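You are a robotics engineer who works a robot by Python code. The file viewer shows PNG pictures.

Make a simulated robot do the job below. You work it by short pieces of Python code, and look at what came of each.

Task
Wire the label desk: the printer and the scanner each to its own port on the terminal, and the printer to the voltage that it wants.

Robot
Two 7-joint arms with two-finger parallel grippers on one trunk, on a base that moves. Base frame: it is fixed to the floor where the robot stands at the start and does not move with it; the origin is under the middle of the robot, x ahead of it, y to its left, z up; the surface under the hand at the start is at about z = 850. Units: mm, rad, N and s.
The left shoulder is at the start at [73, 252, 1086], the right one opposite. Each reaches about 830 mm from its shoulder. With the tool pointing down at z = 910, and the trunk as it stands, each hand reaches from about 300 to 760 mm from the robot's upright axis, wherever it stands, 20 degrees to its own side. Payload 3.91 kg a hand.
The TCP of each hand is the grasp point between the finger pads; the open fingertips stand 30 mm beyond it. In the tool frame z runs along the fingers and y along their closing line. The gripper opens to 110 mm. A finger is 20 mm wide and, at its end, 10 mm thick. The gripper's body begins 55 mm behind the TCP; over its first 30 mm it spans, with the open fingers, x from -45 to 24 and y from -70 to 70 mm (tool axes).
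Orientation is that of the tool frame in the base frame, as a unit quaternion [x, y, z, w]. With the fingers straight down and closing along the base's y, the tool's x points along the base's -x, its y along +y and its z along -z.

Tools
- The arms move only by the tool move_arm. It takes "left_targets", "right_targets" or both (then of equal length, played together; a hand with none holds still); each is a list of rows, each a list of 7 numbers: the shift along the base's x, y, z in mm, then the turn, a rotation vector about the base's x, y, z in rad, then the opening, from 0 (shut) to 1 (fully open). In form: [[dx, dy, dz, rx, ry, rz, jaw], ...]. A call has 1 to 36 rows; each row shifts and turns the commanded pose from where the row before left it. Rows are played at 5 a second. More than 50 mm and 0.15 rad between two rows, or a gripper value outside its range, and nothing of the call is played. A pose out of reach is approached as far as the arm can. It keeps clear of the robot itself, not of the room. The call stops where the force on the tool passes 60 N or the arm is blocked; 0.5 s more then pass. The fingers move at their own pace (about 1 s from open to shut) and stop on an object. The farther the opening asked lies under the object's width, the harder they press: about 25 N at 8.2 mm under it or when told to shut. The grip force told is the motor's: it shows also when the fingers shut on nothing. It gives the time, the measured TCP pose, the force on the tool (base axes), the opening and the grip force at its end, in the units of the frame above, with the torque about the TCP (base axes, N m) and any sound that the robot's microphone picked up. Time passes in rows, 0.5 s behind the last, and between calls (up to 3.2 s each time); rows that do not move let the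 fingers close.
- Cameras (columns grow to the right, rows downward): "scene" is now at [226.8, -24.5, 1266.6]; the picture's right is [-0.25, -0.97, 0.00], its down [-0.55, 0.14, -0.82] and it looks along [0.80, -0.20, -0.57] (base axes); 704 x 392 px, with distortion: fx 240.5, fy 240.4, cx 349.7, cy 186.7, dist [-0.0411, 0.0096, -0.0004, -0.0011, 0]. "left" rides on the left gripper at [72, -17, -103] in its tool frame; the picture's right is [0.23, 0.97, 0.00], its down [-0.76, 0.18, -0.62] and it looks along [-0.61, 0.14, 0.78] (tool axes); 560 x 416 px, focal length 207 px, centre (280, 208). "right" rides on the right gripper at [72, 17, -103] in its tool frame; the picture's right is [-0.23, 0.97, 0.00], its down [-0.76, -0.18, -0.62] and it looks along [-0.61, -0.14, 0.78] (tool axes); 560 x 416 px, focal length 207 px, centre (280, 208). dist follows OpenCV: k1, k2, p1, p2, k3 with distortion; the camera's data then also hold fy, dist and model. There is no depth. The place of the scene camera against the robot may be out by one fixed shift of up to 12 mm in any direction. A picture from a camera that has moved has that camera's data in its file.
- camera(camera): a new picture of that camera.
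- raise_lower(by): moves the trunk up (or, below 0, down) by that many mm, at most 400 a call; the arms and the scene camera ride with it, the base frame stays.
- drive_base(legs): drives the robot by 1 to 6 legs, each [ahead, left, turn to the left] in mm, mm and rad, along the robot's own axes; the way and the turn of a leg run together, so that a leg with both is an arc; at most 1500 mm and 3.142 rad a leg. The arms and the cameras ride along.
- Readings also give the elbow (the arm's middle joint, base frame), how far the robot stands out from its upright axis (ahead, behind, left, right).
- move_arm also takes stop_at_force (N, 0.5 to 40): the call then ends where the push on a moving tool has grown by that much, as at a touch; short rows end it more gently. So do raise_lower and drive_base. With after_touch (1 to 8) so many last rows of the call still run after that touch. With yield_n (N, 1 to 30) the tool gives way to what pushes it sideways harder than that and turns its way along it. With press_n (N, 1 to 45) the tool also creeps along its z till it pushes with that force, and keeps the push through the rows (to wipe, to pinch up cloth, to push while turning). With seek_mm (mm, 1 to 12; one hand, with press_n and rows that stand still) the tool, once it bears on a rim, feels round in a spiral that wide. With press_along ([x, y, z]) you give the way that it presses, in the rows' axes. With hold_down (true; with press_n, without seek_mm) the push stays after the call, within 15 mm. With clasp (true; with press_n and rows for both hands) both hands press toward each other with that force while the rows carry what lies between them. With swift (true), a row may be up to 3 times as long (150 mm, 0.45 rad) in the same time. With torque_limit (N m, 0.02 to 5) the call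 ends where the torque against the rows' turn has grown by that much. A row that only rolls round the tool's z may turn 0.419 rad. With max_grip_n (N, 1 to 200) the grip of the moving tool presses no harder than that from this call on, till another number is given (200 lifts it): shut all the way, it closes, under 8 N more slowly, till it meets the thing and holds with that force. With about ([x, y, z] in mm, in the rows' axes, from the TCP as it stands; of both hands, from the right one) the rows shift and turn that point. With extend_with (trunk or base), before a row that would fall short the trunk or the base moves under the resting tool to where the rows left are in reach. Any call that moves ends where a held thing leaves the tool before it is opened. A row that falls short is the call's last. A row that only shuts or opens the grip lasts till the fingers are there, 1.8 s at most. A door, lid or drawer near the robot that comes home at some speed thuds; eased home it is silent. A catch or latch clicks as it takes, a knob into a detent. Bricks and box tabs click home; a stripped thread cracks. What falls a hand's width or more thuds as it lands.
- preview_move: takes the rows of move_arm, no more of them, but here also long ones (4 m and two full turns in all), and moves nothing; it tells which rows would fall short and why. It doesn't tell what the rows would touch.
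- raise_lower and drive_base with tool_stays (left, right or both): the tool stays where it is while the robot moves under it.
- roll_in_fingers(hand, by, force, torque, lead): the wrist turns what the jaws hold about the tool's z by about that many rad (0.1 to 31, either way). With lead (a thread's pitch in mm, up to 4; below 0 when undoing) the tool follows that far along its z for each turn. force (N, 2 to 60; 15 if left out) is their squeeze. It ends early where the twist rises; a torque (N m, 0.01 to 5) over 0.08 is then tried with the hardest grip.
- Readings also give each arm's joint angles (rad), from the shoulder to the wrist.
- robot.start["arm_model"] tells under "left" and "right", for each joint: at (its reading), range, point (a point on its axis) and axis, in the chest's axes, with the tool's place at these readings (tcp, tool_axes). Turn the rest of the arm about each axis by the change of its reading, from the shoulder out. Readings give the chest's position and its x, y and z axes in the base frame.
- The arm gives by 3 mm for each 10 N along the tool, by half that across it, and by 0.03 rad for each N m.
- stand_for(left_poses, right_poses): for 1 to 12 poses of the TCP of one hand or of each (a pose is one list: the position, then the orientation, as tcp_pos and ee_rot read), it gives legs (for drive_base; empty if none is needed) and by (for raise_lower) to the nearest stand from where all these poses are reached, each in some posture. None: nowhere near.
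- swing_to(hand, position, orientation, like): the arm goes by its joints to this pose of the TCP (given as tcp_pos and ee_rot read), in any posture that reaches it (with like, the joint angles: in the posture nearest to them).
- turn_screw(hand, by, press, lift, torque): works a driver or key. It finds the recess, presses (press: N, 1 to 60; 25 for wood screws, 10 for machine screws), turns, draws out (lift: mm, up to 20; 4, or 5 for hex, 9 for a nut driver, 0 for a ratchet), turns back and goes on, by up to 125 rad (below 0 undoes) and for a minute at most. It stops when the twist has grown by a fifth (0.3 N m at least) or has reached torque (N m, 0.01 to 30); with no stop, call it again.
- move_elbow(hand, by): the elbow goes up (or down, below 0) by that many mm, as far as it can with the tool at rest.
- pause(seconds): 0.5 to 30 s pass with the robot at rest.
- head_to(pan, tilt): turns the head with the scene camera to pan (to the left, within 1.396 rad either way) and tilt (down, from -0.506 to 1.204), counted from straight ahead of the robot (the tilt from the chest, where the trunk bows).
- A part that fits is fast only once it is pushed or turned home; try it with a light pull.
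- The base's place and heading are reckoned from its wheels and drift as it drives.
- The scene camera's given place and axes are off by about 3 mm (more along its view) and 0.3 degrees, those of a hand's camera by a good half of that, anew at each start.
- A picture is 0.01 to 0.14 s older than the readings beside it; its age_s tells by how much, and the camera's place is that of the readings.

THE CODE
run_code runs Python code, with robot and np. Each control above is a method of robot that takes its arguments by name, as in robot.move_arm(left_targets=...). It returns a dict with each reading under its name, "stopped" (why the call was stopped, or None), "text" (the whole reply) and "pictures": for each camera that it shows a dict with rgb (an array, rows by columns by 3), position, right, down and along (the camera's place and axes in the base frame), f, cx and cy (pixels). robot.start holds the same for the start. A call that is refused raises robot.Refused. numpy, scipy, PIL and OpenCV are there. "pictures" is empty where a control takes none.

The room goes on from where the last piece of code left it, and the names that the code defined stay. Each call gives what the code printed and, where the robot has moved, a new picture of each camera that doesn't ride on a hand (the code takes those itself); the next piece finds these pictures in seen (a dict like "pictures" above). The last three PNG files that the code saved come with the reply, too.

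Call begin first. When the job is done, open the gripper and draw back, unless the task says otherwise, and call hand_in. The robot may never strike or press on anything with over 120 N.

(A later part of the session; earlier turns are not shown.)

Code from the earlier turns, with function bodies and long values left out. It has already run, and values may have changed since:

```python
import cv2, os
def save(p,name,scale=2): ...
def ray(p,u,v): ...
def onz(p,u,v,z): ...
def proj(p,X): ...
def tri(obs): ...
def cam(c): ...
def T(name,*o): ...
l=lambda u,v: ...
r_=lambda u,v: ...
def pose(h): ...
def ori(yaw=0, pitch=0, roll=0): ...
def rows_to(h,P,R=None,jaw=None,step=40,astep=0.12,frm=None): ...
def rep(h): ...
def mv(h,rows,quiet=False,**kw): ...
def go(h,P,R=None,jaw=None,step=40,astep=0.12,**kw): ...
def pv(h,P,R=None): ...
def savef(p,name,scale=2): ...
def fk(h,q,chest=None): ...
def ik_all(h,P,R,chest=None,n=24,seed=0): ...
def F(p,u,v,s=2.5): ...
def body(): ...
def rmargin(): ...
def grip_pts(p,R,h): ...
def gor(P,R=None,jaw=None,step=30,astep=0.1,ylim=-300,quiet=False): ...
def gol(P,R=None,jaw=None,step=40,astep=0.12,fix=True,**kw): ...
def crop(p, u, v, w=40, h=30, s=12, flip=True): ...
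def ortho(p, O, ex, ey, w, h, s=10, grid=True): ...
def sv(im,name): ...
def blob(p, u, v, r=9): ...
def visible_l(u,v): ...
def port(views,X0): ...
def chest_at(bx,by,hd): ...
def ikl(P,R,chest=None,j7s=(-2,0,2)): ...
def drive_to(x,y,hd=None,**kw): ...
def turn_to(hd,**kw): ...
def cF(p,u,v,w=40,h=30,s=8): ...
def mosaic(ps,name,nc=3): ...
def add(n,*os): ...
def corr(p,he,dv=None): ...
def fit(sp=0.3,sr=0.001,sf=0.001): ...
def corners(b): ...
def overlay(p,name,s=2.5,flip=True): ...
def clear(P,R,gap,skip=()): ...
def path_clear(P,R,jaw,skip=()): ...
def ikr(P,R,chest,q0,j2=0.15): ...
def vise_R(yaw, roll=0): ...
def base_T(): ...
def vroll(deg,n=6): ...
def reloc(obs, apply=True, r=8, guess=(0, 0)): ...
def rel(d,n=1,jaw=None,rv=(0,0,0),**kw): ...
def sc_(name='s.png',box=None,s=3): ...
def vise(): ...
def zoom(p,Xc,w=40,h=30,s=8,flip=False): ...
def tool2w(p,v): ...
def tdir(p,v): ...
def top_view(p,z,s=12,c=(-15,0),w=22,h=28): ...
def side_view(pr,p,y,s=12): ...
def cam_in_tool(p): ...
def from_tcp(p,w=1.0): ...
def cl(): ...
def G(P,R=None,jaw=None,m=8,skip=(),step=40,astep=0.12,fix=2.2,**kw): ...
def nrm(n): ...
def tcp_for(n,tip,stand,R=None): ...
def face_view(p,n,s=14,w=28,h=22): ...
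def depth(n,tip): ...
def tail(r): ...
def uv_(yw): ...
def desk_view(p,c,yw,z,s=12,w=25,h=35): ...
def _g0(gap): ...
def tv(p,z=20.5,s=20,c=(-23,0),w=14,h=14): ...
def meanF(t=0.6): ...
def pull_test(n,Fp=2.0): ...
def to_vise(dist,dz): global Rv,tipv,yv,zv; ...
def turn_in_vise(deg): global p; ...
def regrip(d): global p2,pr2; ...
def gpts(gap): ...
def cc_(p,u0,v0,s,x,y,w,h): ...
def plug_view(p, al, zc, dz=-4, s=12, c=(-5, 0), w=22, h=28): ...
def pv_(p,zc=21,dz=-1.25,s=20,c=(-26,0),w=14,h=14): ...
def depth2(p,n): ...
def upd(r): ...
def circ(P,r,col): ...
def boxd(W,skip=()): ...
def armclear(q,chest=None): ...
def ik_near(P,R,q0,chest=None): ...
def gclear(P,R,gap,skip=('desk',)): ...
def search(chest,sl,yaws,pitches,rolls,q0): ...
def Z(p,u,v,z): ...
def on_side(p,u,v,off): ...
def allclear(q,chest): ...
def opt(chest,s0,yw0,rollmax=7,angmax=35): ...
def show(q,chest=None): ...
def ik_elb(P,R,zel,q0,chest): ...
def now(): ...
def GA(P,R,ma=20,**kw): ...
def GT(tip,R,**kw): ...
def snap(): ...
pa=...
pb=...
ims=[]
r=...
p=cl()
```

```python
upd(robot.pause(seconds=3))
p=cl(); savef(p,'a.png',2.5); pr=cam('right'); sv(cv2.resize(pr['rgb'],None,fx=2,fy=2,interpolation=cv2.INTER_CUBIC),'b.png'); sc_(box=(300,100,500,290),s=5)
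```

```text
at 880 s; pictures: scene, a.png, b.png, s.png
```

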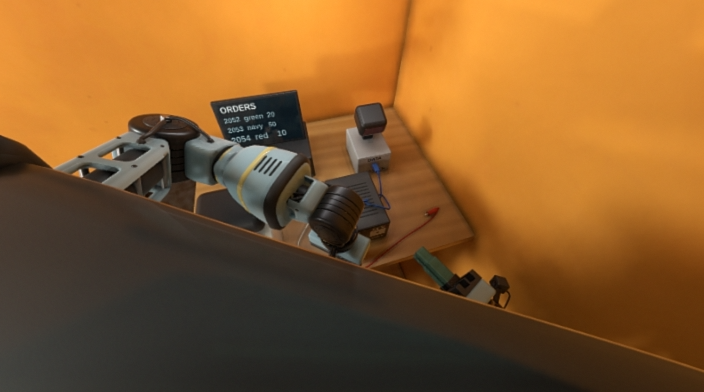

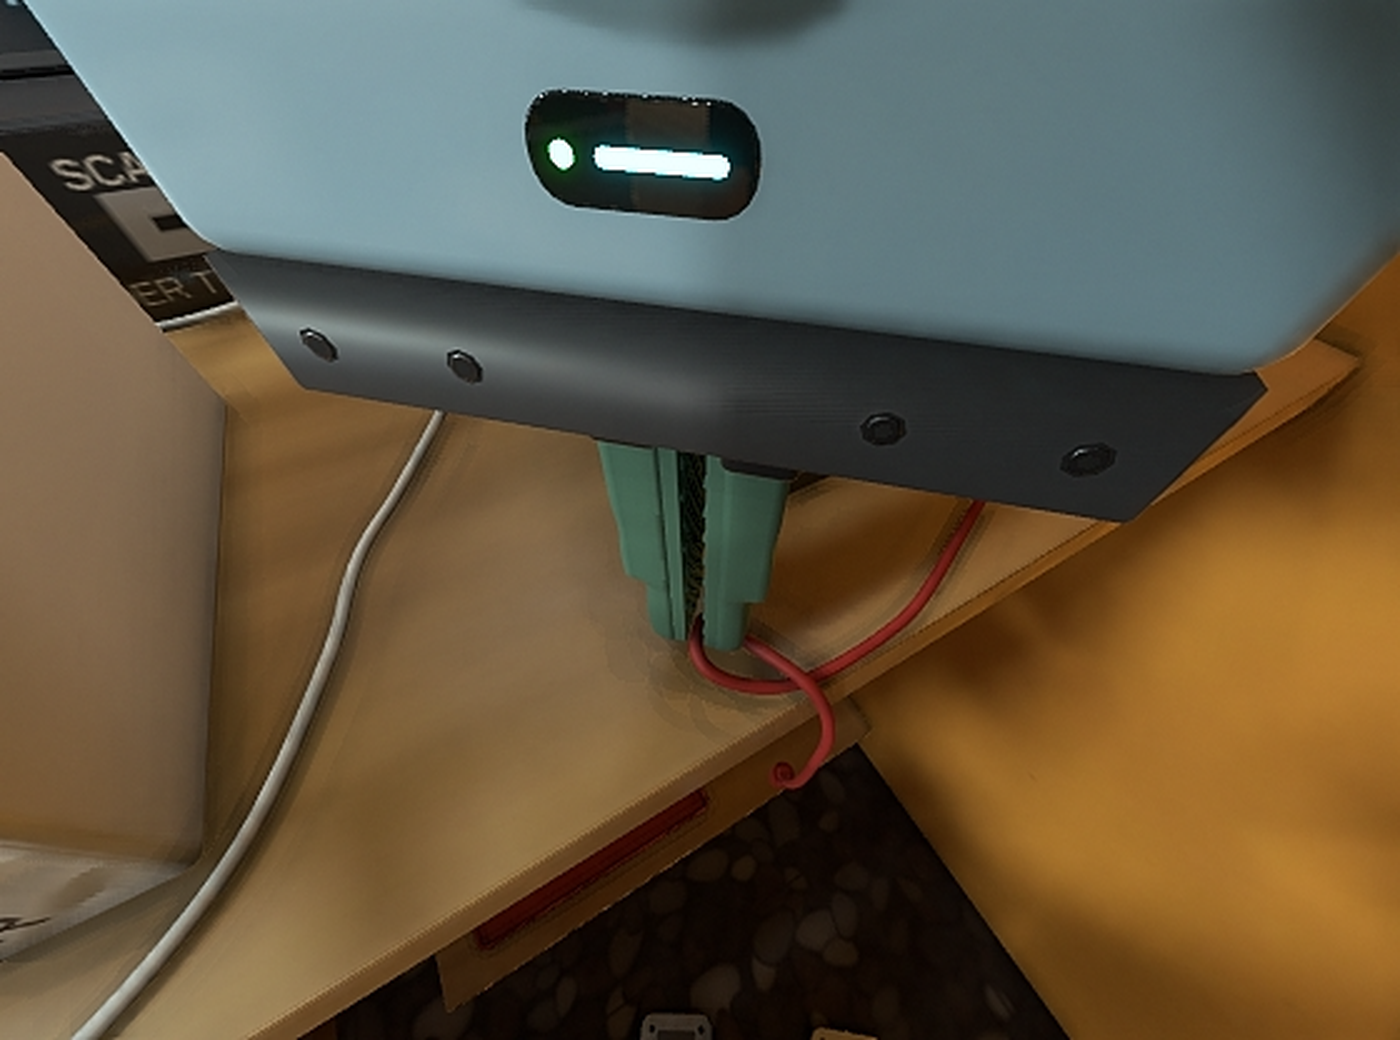

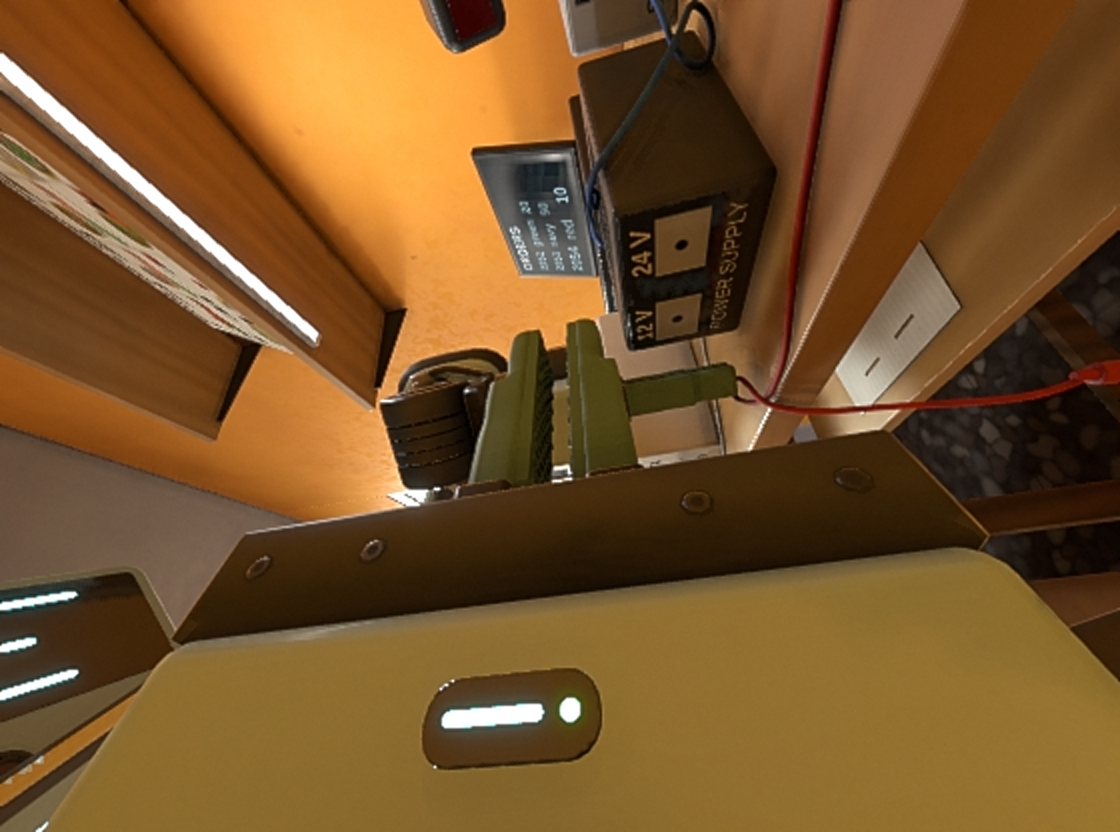

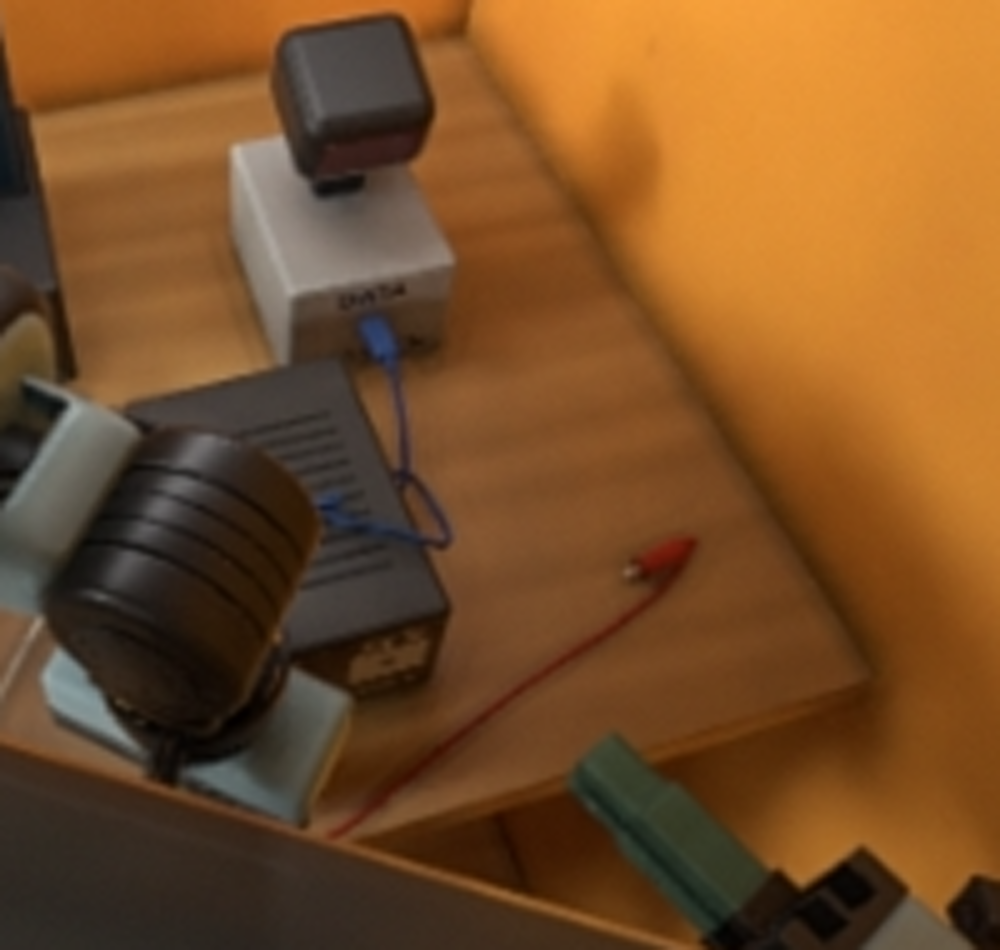

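```python
ims=[]
r=GT([358,-150,905],ori(-40,3),step=5,astep=0.03,stop_at_force=2)
if not r['stopped']: r=GT([348,-190,990],ori(-42,10),step=5,astep=0.03,stop_at_force=2); snap()
if not r['stopped']: r=GT([350,-290,1085],ori(-50,22),step=4,astep=0.03,stop_at_force=2); snap()
if not r['stopped']: r=GT([420,-315,1118],ori(-55,28),step=4,astep=0.03,stop_at_force=2); snap()
p=cl(); savef(p,'a.png',2.0); sv(cv2.resize(np.hstack(ims),None,fx=2.8,fy=2.8,interpolation=cv2.INTER_CUBIC),'s.png')
```

```text
at [ 355.7 -151.6  936.2] ypr [-39.7   3.3  -0.3] F [-0.6, 0.4, -0.2] gap 3.5 clr (17.6, 'desk') elb [554.3, 85.3, 1137.7] j7 1.709 
    arm (57.7, 'lid', 2) now (74.1, 'lid', 0) q [1.319, 0.431, -1.665, 2.196, 1.082, -1.576, 1.709]
at [ 343.6 -186.4 1019.9] ypr [-41.9  10.3   0.4] F [0.2, 0.2, -0.4] gap 3.5 clr (34.2, 'ps') elb [555.5, 30.6, 1179.1] j7 1.789 
    arm (82.4, 'lid', 0) now (120.2, 'lid', 0) q [1.471, 0.298, -1.552, 2.227, 1.19, -1.712, 1.789]
at [ 343.5 -281.6 1112.4] ypr [-50.   22.1   0.1] F [-0.8, 0.3, -0.6] gap 3.5 clr (79.2, 'ps') elb [527.0, -30.3, 1249.0] j7 1.602 
    arm (114.1, 'shelf', 0) now (114.1, 'shelf', 0) q [1.656, 0.106, -1.443, 2.016, 1.196, -1.726, 1.602]
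at [ 412.1 -304.3 1145. ] ypr [-54.9  28.2  -0.1] F [0.4, -0.1, 0.0] gap 3.5 clr (123.4, 'wallR') elb [552.9, 9.5, 1266.6] j7 1.34 
    arm (88.5, 'shelf', 0) now (86.7, 'shelf', 0) q [1.709, 0.234, -1.414, 1.95, 1.152, -1.611, 1.34]
at 909 s; pictures: scene, a.png, s.png
```

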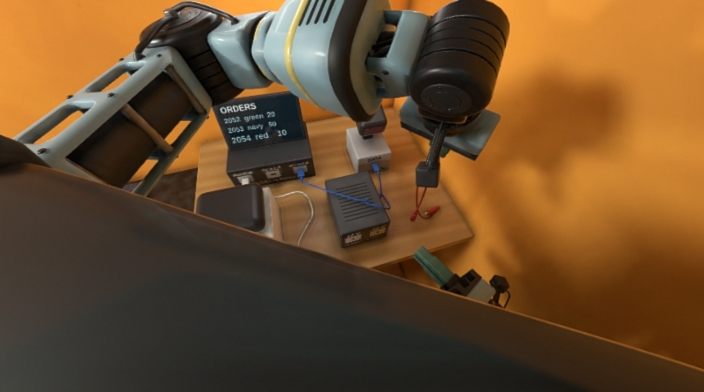

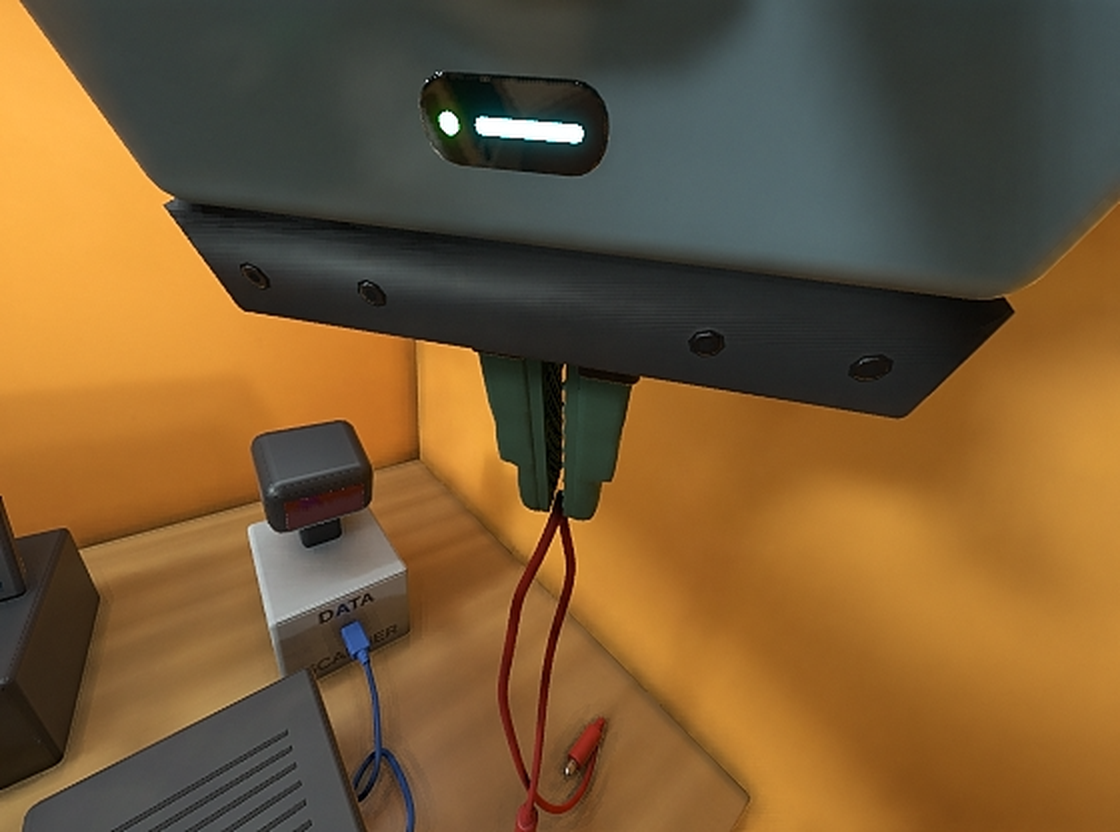

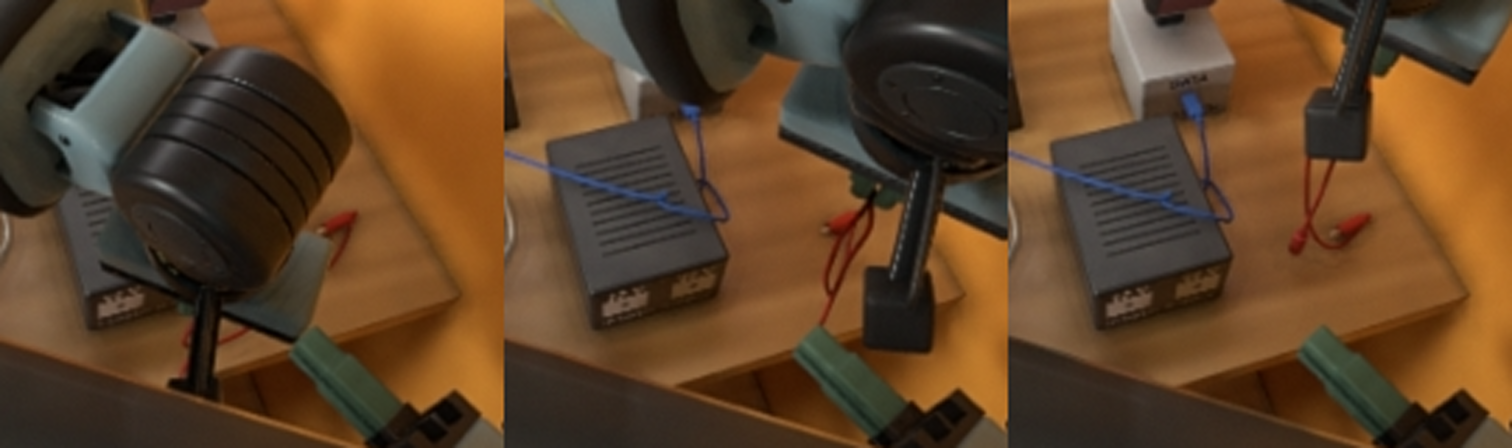

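```python
ims=[]
r=GT([440,-350,1200],ori(-58,40),step=5,astep=0.03,stop_at_force=2)
r=GT([470,-355,1248],ori(-60,45),step=5,astep=0.03,stop_at_force=2); snap()
r=GT([545,-368,1248],ori(-62,45),step=5,astep=0.03,stop_at_force=2); upd(robot.pause(seconds=2))
r=GT([535,-372,1185],ori(-62,40),step=5,astep=0.03,stop_at_force=2)
r=GT([485,-358,1105],ori(-62,30),step=5,astep=0.03,stop_at_force=2); snap()
r=GT([460,-345,1055],ori(-60,25),step=4,astep=0.03,stop_at_force=2); snap()
sv(cv2.resize(np.hstack(ims),None,fx=2.8,fy=2.8,interpolation=cv2.INTER_CUBIC),'s.png'); p=cl(); savef(p,'a.png',2.0)
```

```text
at [ 430.3 -332.2 1223.3] ypr [-57.8  39.9   0.1] F [-1.5, 0.6, -0.2] gap 3.5 clr (100.9, 'wallR') elb [551.4, 8.6, 1300.5] j7 1.244 
    arm (62.9, 'shelf', 0) now (64.6, 'shelf', 0) q [1.803, 0.23, -1.337, 1.904, 1.082, -1.574, 1.244]
at [ 459.9 -336.3 1267.4] ypr [-60.2  44.8  -0.2] F [-0.4, 0.0, -0.8] gap 3.5 clr (97.5, 'wallR') elb [555.6, 26.8, 1315.2] j7 1.126 
    arm (50.8, 'shelf', 0) now (49.1, 'shelf', 0) q [1.854, 0.284, -1.286, 1.857, 1.093, -1.508, 1.126]
at [ 534.4 -349.6 1270.7] ypr [-61.6  44.9  -0.1] F [0.3, 0.0, 0.1] gap 3.5 clr (76.4, 'shelf') elb [565.0, 46.5, 1307.4] j7 0.887 
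    arm (48.9, 'shelf', 0) now (48.2, 'shelf', 0) q [1.829, 0.347, -1.286, 1.682, 1.119, -1.379, 0.887]
at [ 525.5 -354.2 1207.9] ypr [-62.2  39.9   0.2] F [-0.1, 0.1, 0.0] gap 3.5 clr (80.8, 'shelf') elb [566.0, 36.8, 1279.7] j7 0.897 
    arm (51.8, 'shelf', 0) now (69.2, 'shelf', 0) q [1.744, 0.326, -1.333, 1.686, 1.094, -1.374, 0.897]
at [ 476.9 -344.1 1131.1] ypr [-62.2  30.2  -0.3] F [0.1, 0.0, -0.8] gap 3.5 clr (83.8, 'wallR') elb [556.8, 18.0, 1247.7] j7 0.998 
    arm (74.2, 'shelf', 0) now (97.7, 'shelf', 0) q [1.653, 0.267, -1.408, 1.735, 1.112, -1.435, 0.998]
at [ 456.3 -334.3 1082. ] ypr [-59.7  25.1  -0.1] F [-0.2, 0.3, -1.2] gap 3.5 clr (94.1, 'wallR') elb [553.5, 11.2, 1228.4] j7 1.089 
    arm (101.8, 'shelf', 0) now (116.8, 'shelf', 0) q [1.604, 0.243, -1.47, 1.754, 1.101, -1.456, 1.089]
at 938 s; pictures: scene, s.png, a.png
```

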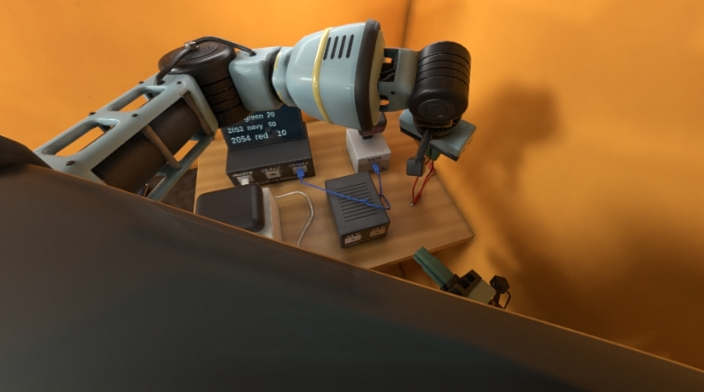

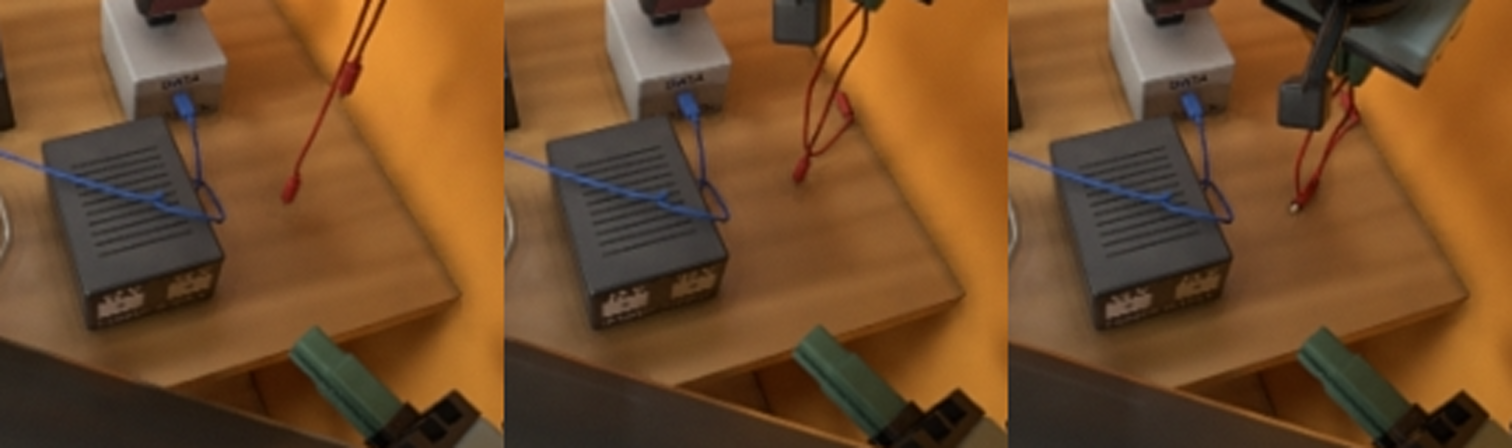

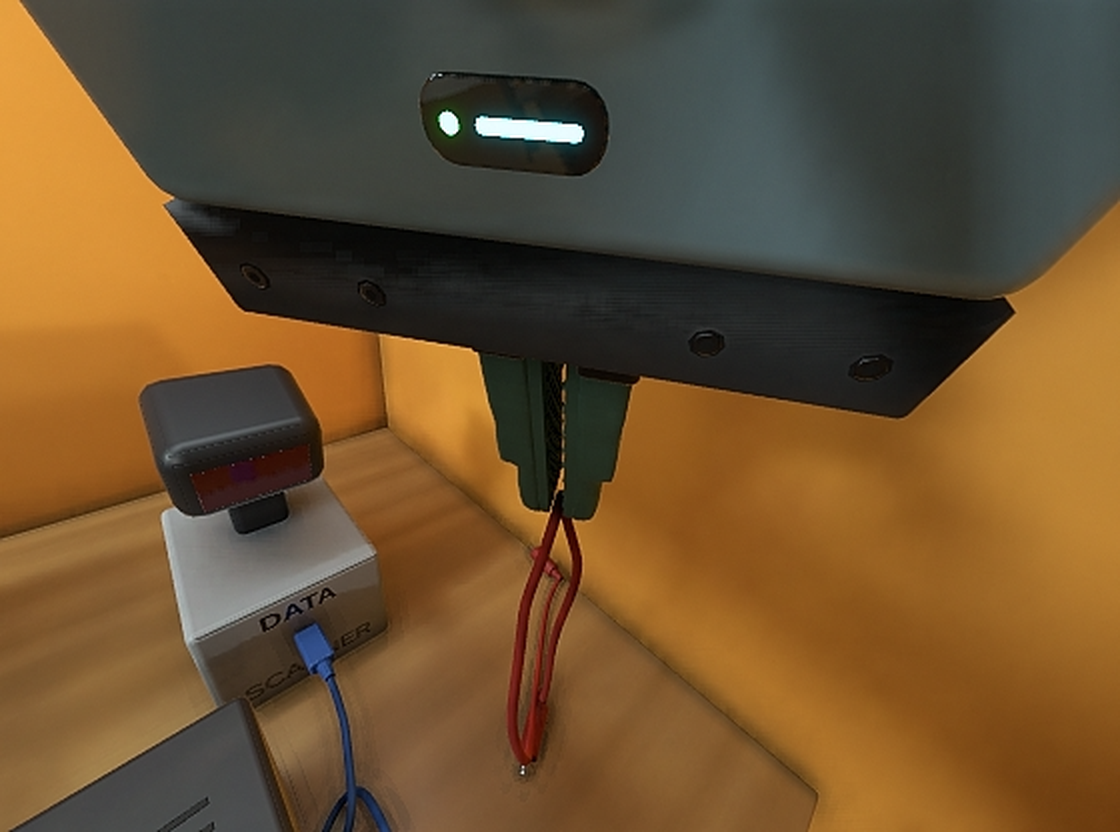

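```python
r=GT([480,-305,1000],ori(-60,15),step=4,astep=0.03,stop_at_force=2); pa=cl()
r=GT([465,-295,945],ori(-65,8),step=4,astep=0.03,stop_at_force=2); pb=cl()
savef(pa,'a.png',2.0); savef(pb,'b.png',2.0); sc_(box=(300,100,500,290),s=4)
```

```text
at [ 475.2 -299.5 1028.7] ypr [-60.3  14.8   0.2] F [-0.2, -0.2, -0.2] gap 3.5 clr (78.9, 'ps') elb [557.8, 31.8, 1207.3] j7 0.979 
    arm (120.0, 'shelf', 0) now (132.3, 'shelf', 0) q [1.539, 0.304, -1.511, 1.71, 1.203, -1.459, 0.979]
at [ 465.  -290.4  974.3] ypr [-65.    8.2  -0.1] F [-0.3, 1.3, 0.7] gap 3.5 clr (34.6, 'ps') elb [550.4, 26.1, 1182.4] j7 0.86 
    arm (119.0, 'lid', 0) now (117.2, 'lid', 0) q [1.461, 0.272, -1.553, 1.634, 1.227, -1.442, 0.86]
at 946 s; pictures: scene, a.png, b.png, s.png
```

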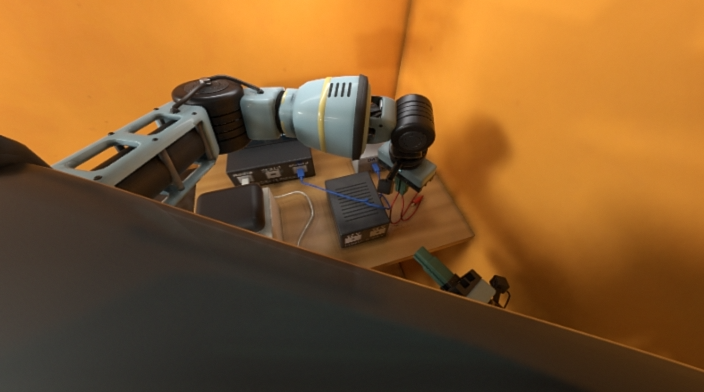

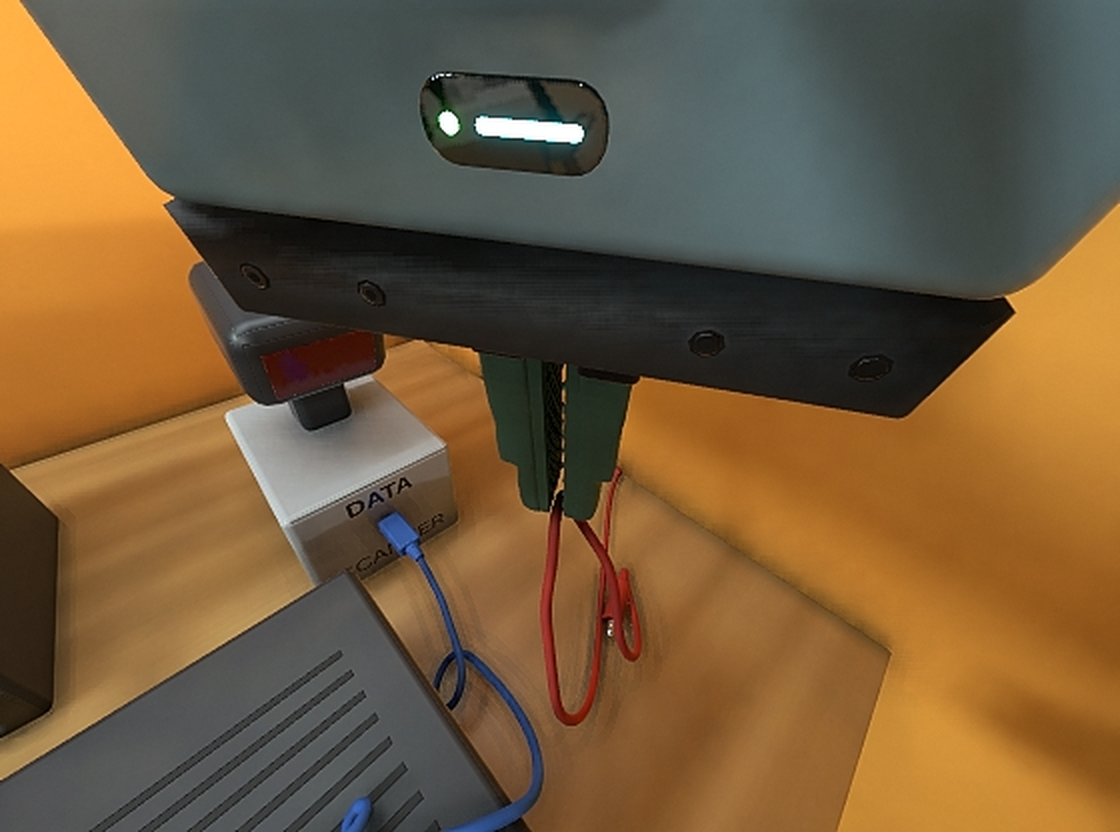

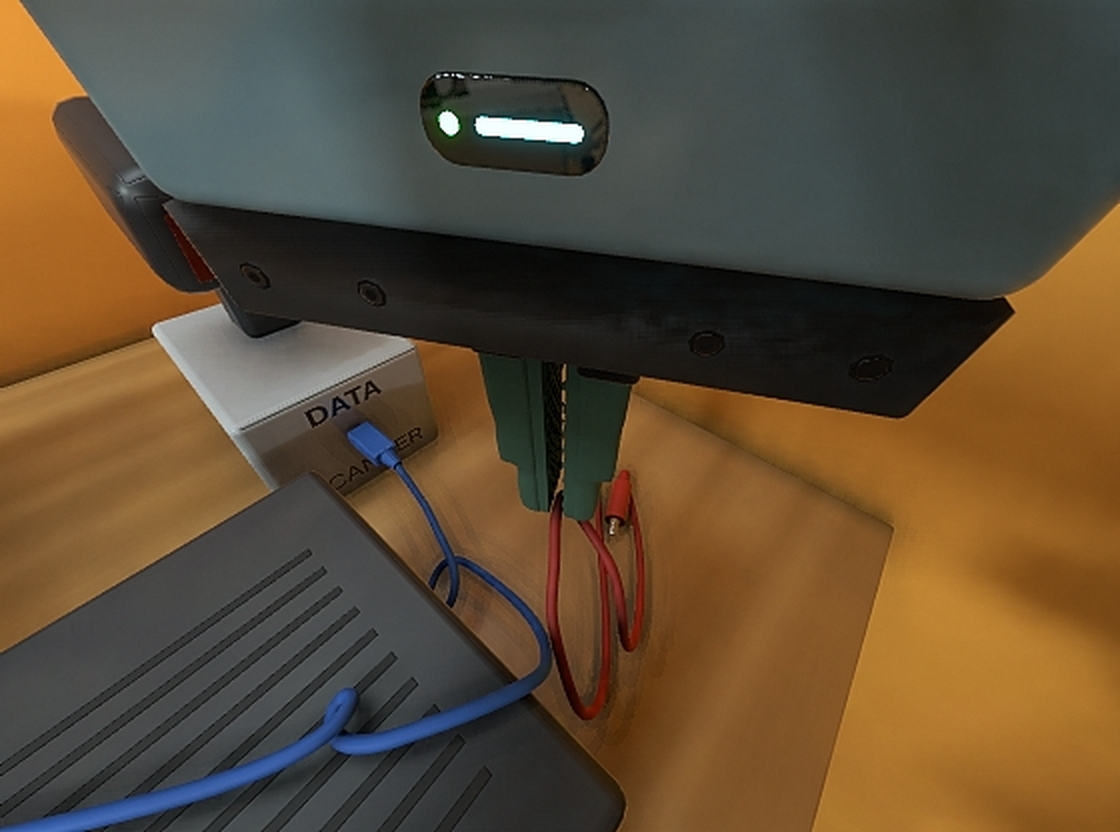

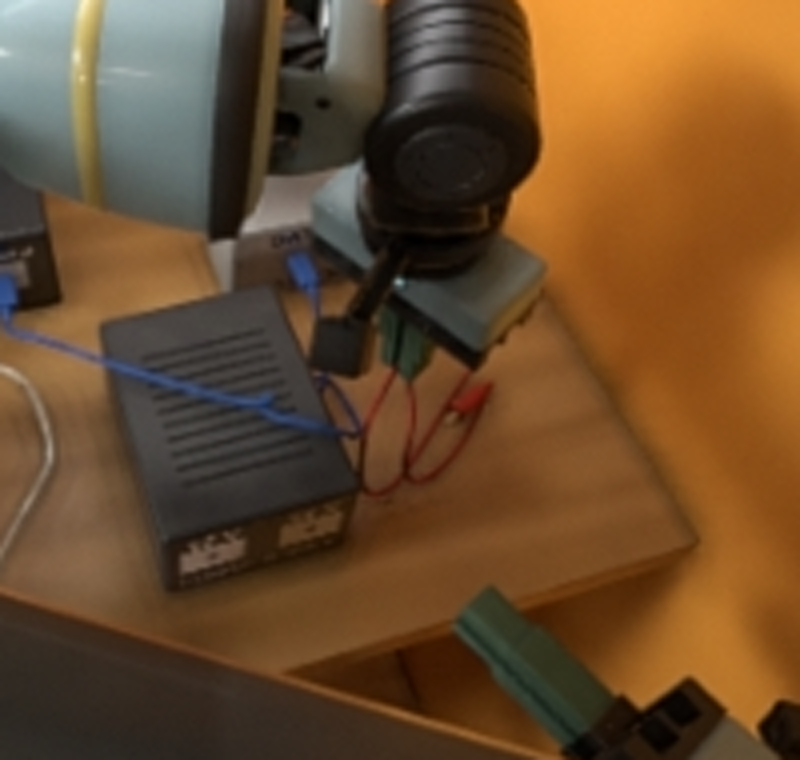

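```python
r=GT([505,-312,925],ori(-70,8),step=4,astep=0.03,stop_at_force=2)
if not r['stopped']: r=GT([525,-318,868],ori(-80,6),step=4,astep=0.03,stop_at_force=2)
p=cl(); savef(p,'a.png',2.0); sc_(box=(300,100,500,290),s=4)
```

```text
at [ 502.2 -309.3  955.1] ypr [-69.7   7.9  -0.3] F [-0.3, 0.2, -0.3] gap 3.5 clr (35.0, 'ps') elb [543.8, 18.8, 1172.9] j7 0.623 
    arm (90.3, 'head', 7) now (89.2, 'head', 7) q [1.44, 0.246, -1.55, 1.443, 1.248, -1.381, 0.623]
at [ 525.5 -314.7  896.8] ypr [-79.8   6.    0.1] F [0.5, 0.9, 0.9] gap 3.5 clr (16.7, 'desk') elb [529.9, 6.2, 1153.4] j7 0.307 
    arm (43.9, 'head', 5) now (41.8, 'head', 5) q [1.374, 0.19, -1.599, 1.229, 1.262, -1.281, 0.307]
at 953 s; pictures: scene, a.png, s.png
```

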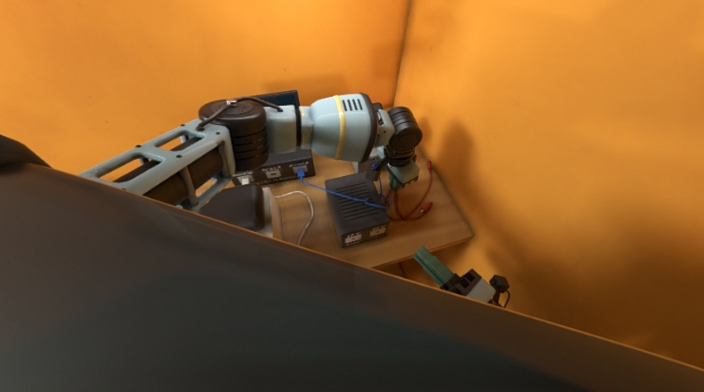

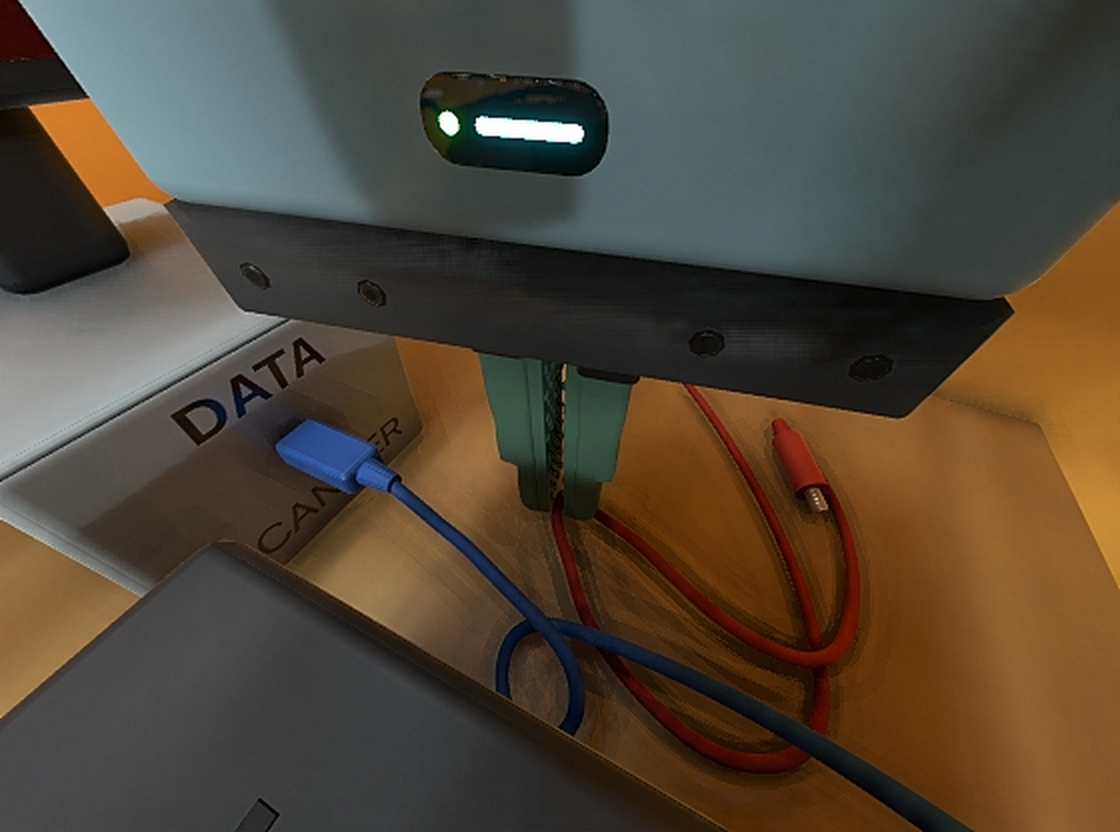

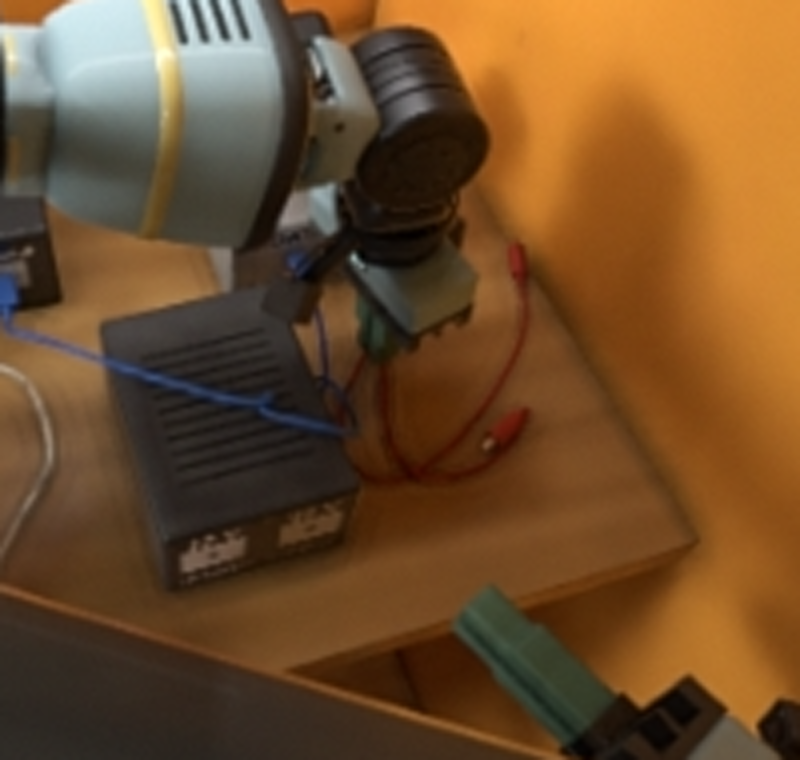

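```python
rel([0,0,-9],3,stop_at_force=2)
rel([0,0,0],2,jaw=0.08); rel([0,0,0],2,jaw=0.17)
r=rel([0,0,50],6,stop_at_force=2)
r=GA([450,-345,975],ori(-60,5),jaw=0.22,step=15,stop_at_force=2.5)
p=cl(); savef(p,'a.png',2.5); sc_(box=(300,100,500,290),s=4)
```

```text
left p [ 524.8 -317.1  888.6] z [0.02, -0.103, -0.994] y [0.984, 0.176, 0.002] F [-0.1, 0.4, 0.3] T [0.05, 0.0, 0.0] gap 3.5 gf 9.0 stop None
left p [ 524.8 -317.1  888.6] z [0.021, -0.104, -0.994] y [0.986, 0.167, 0.004] F [-0.2, -0.5, -0.5] T [0.01, -0.01, -0.05] gap 9.2 gf 0.1 stop None
left p [ 525.2 -315.6  888.4] z [0.021, -0.104, -0.994] y [0.986, 0.167, 0.004] F [0.5, 0.2, -0.5] T [0.01, 0.01, -0.01] gap 18.9 gf 0.1 stop None
left p [ 525.7 -315.9  938.6] z [0.021, -0.104, -0.994] y [0.986, 0.167, 0.004] F [0.1, 0.5, 0.0] T [-0.01, 0.0, 0.0] gap 18.9 gf 0.0 stop None
at [ 449.9 -343.2  973.4] ypr [-60.2   4.5  -0.3] F [0.7, -0.2, -0.2] gap 23.9 clr (35.0, 'head') elb [517.0, -29.2, 1185.9] j7 0.867 
    arm (77.7, 'head', 7) now (82.7, 'wallR', 5) q [1.48, 0.077, -1.555, 1.361, 1.293, -1.466, 0.867]
at 964 s; pictures: scene, a.png, s.png
```

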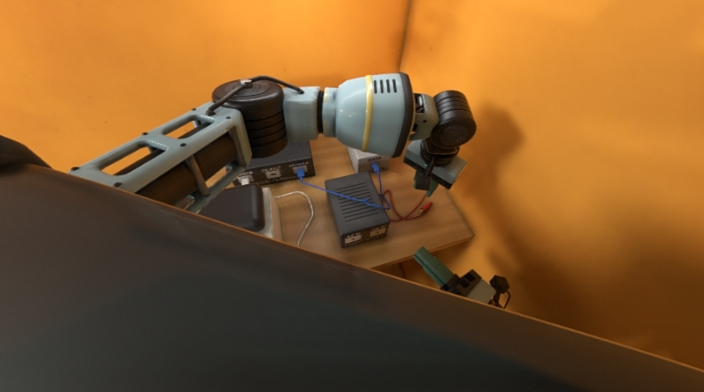

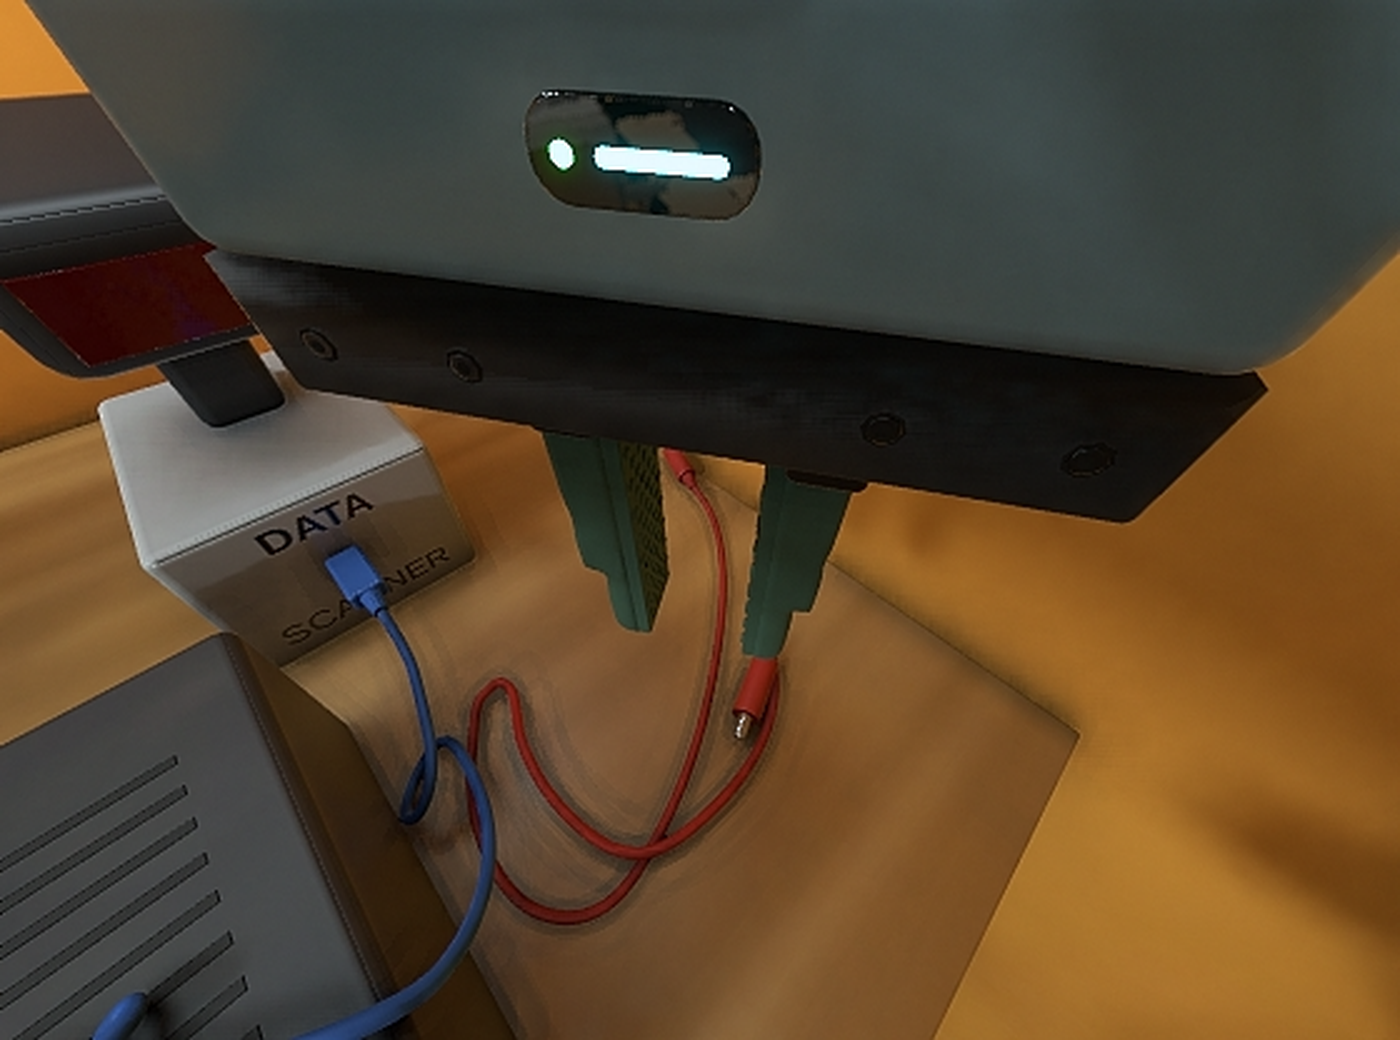

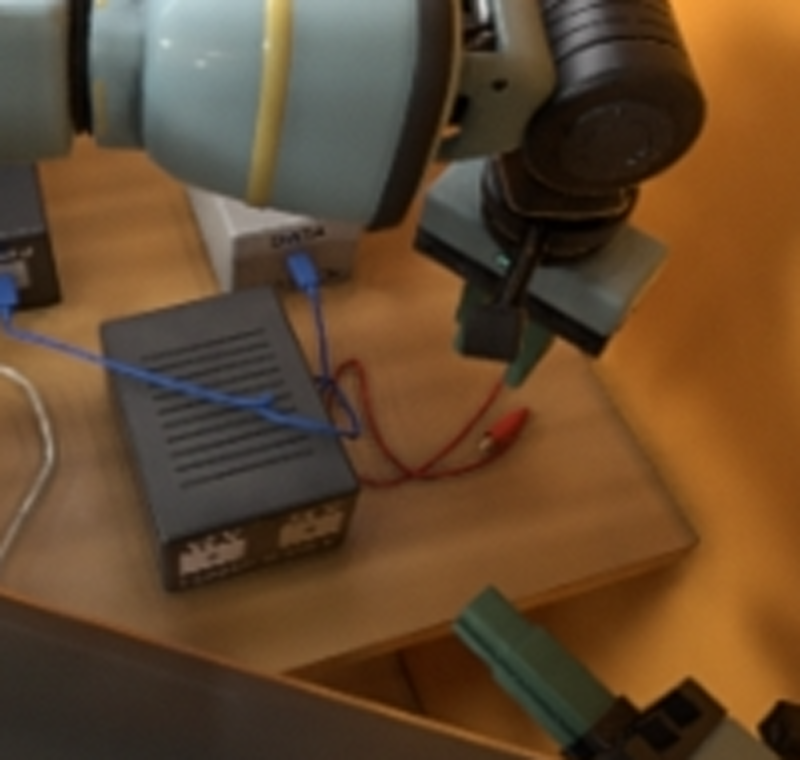

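```python
print(Z(p,741,738,856.5),Z(p,746,712,856.5),Z(p,766,660,856.5))
r=GA([440,-366,925],ori(-53,0),jaw=0.25,step=10,stop_at_force=2.5)
p=cl(); savef(p,'a.png',2.5); sv(desk_view(p,(448,-376),-53,856.5,w=30,h=40),'b.png')
```

```text
[ 435.  -355.7  856.5] [ 440.4 -365.3  856.5] [ 449.2 -390.   856.5]
at [ 438.8 -365.7  925.7] ypr [-53.    0.3  -0.3] F [-0.1, -0.4, -0.4] gap 27.1 clr (33.9, 'wallR') elb [483.1, -62.3, 1160.2] j7 0.887 
    arm (48.7, 'wallR', 5) now (51.4, 'wallR', 5) q [1.4, -0.056, -1.571, 1.115, 1.288, -1.452, 0.887]
at 967 s; pictures: scene, a.png, b.png
```

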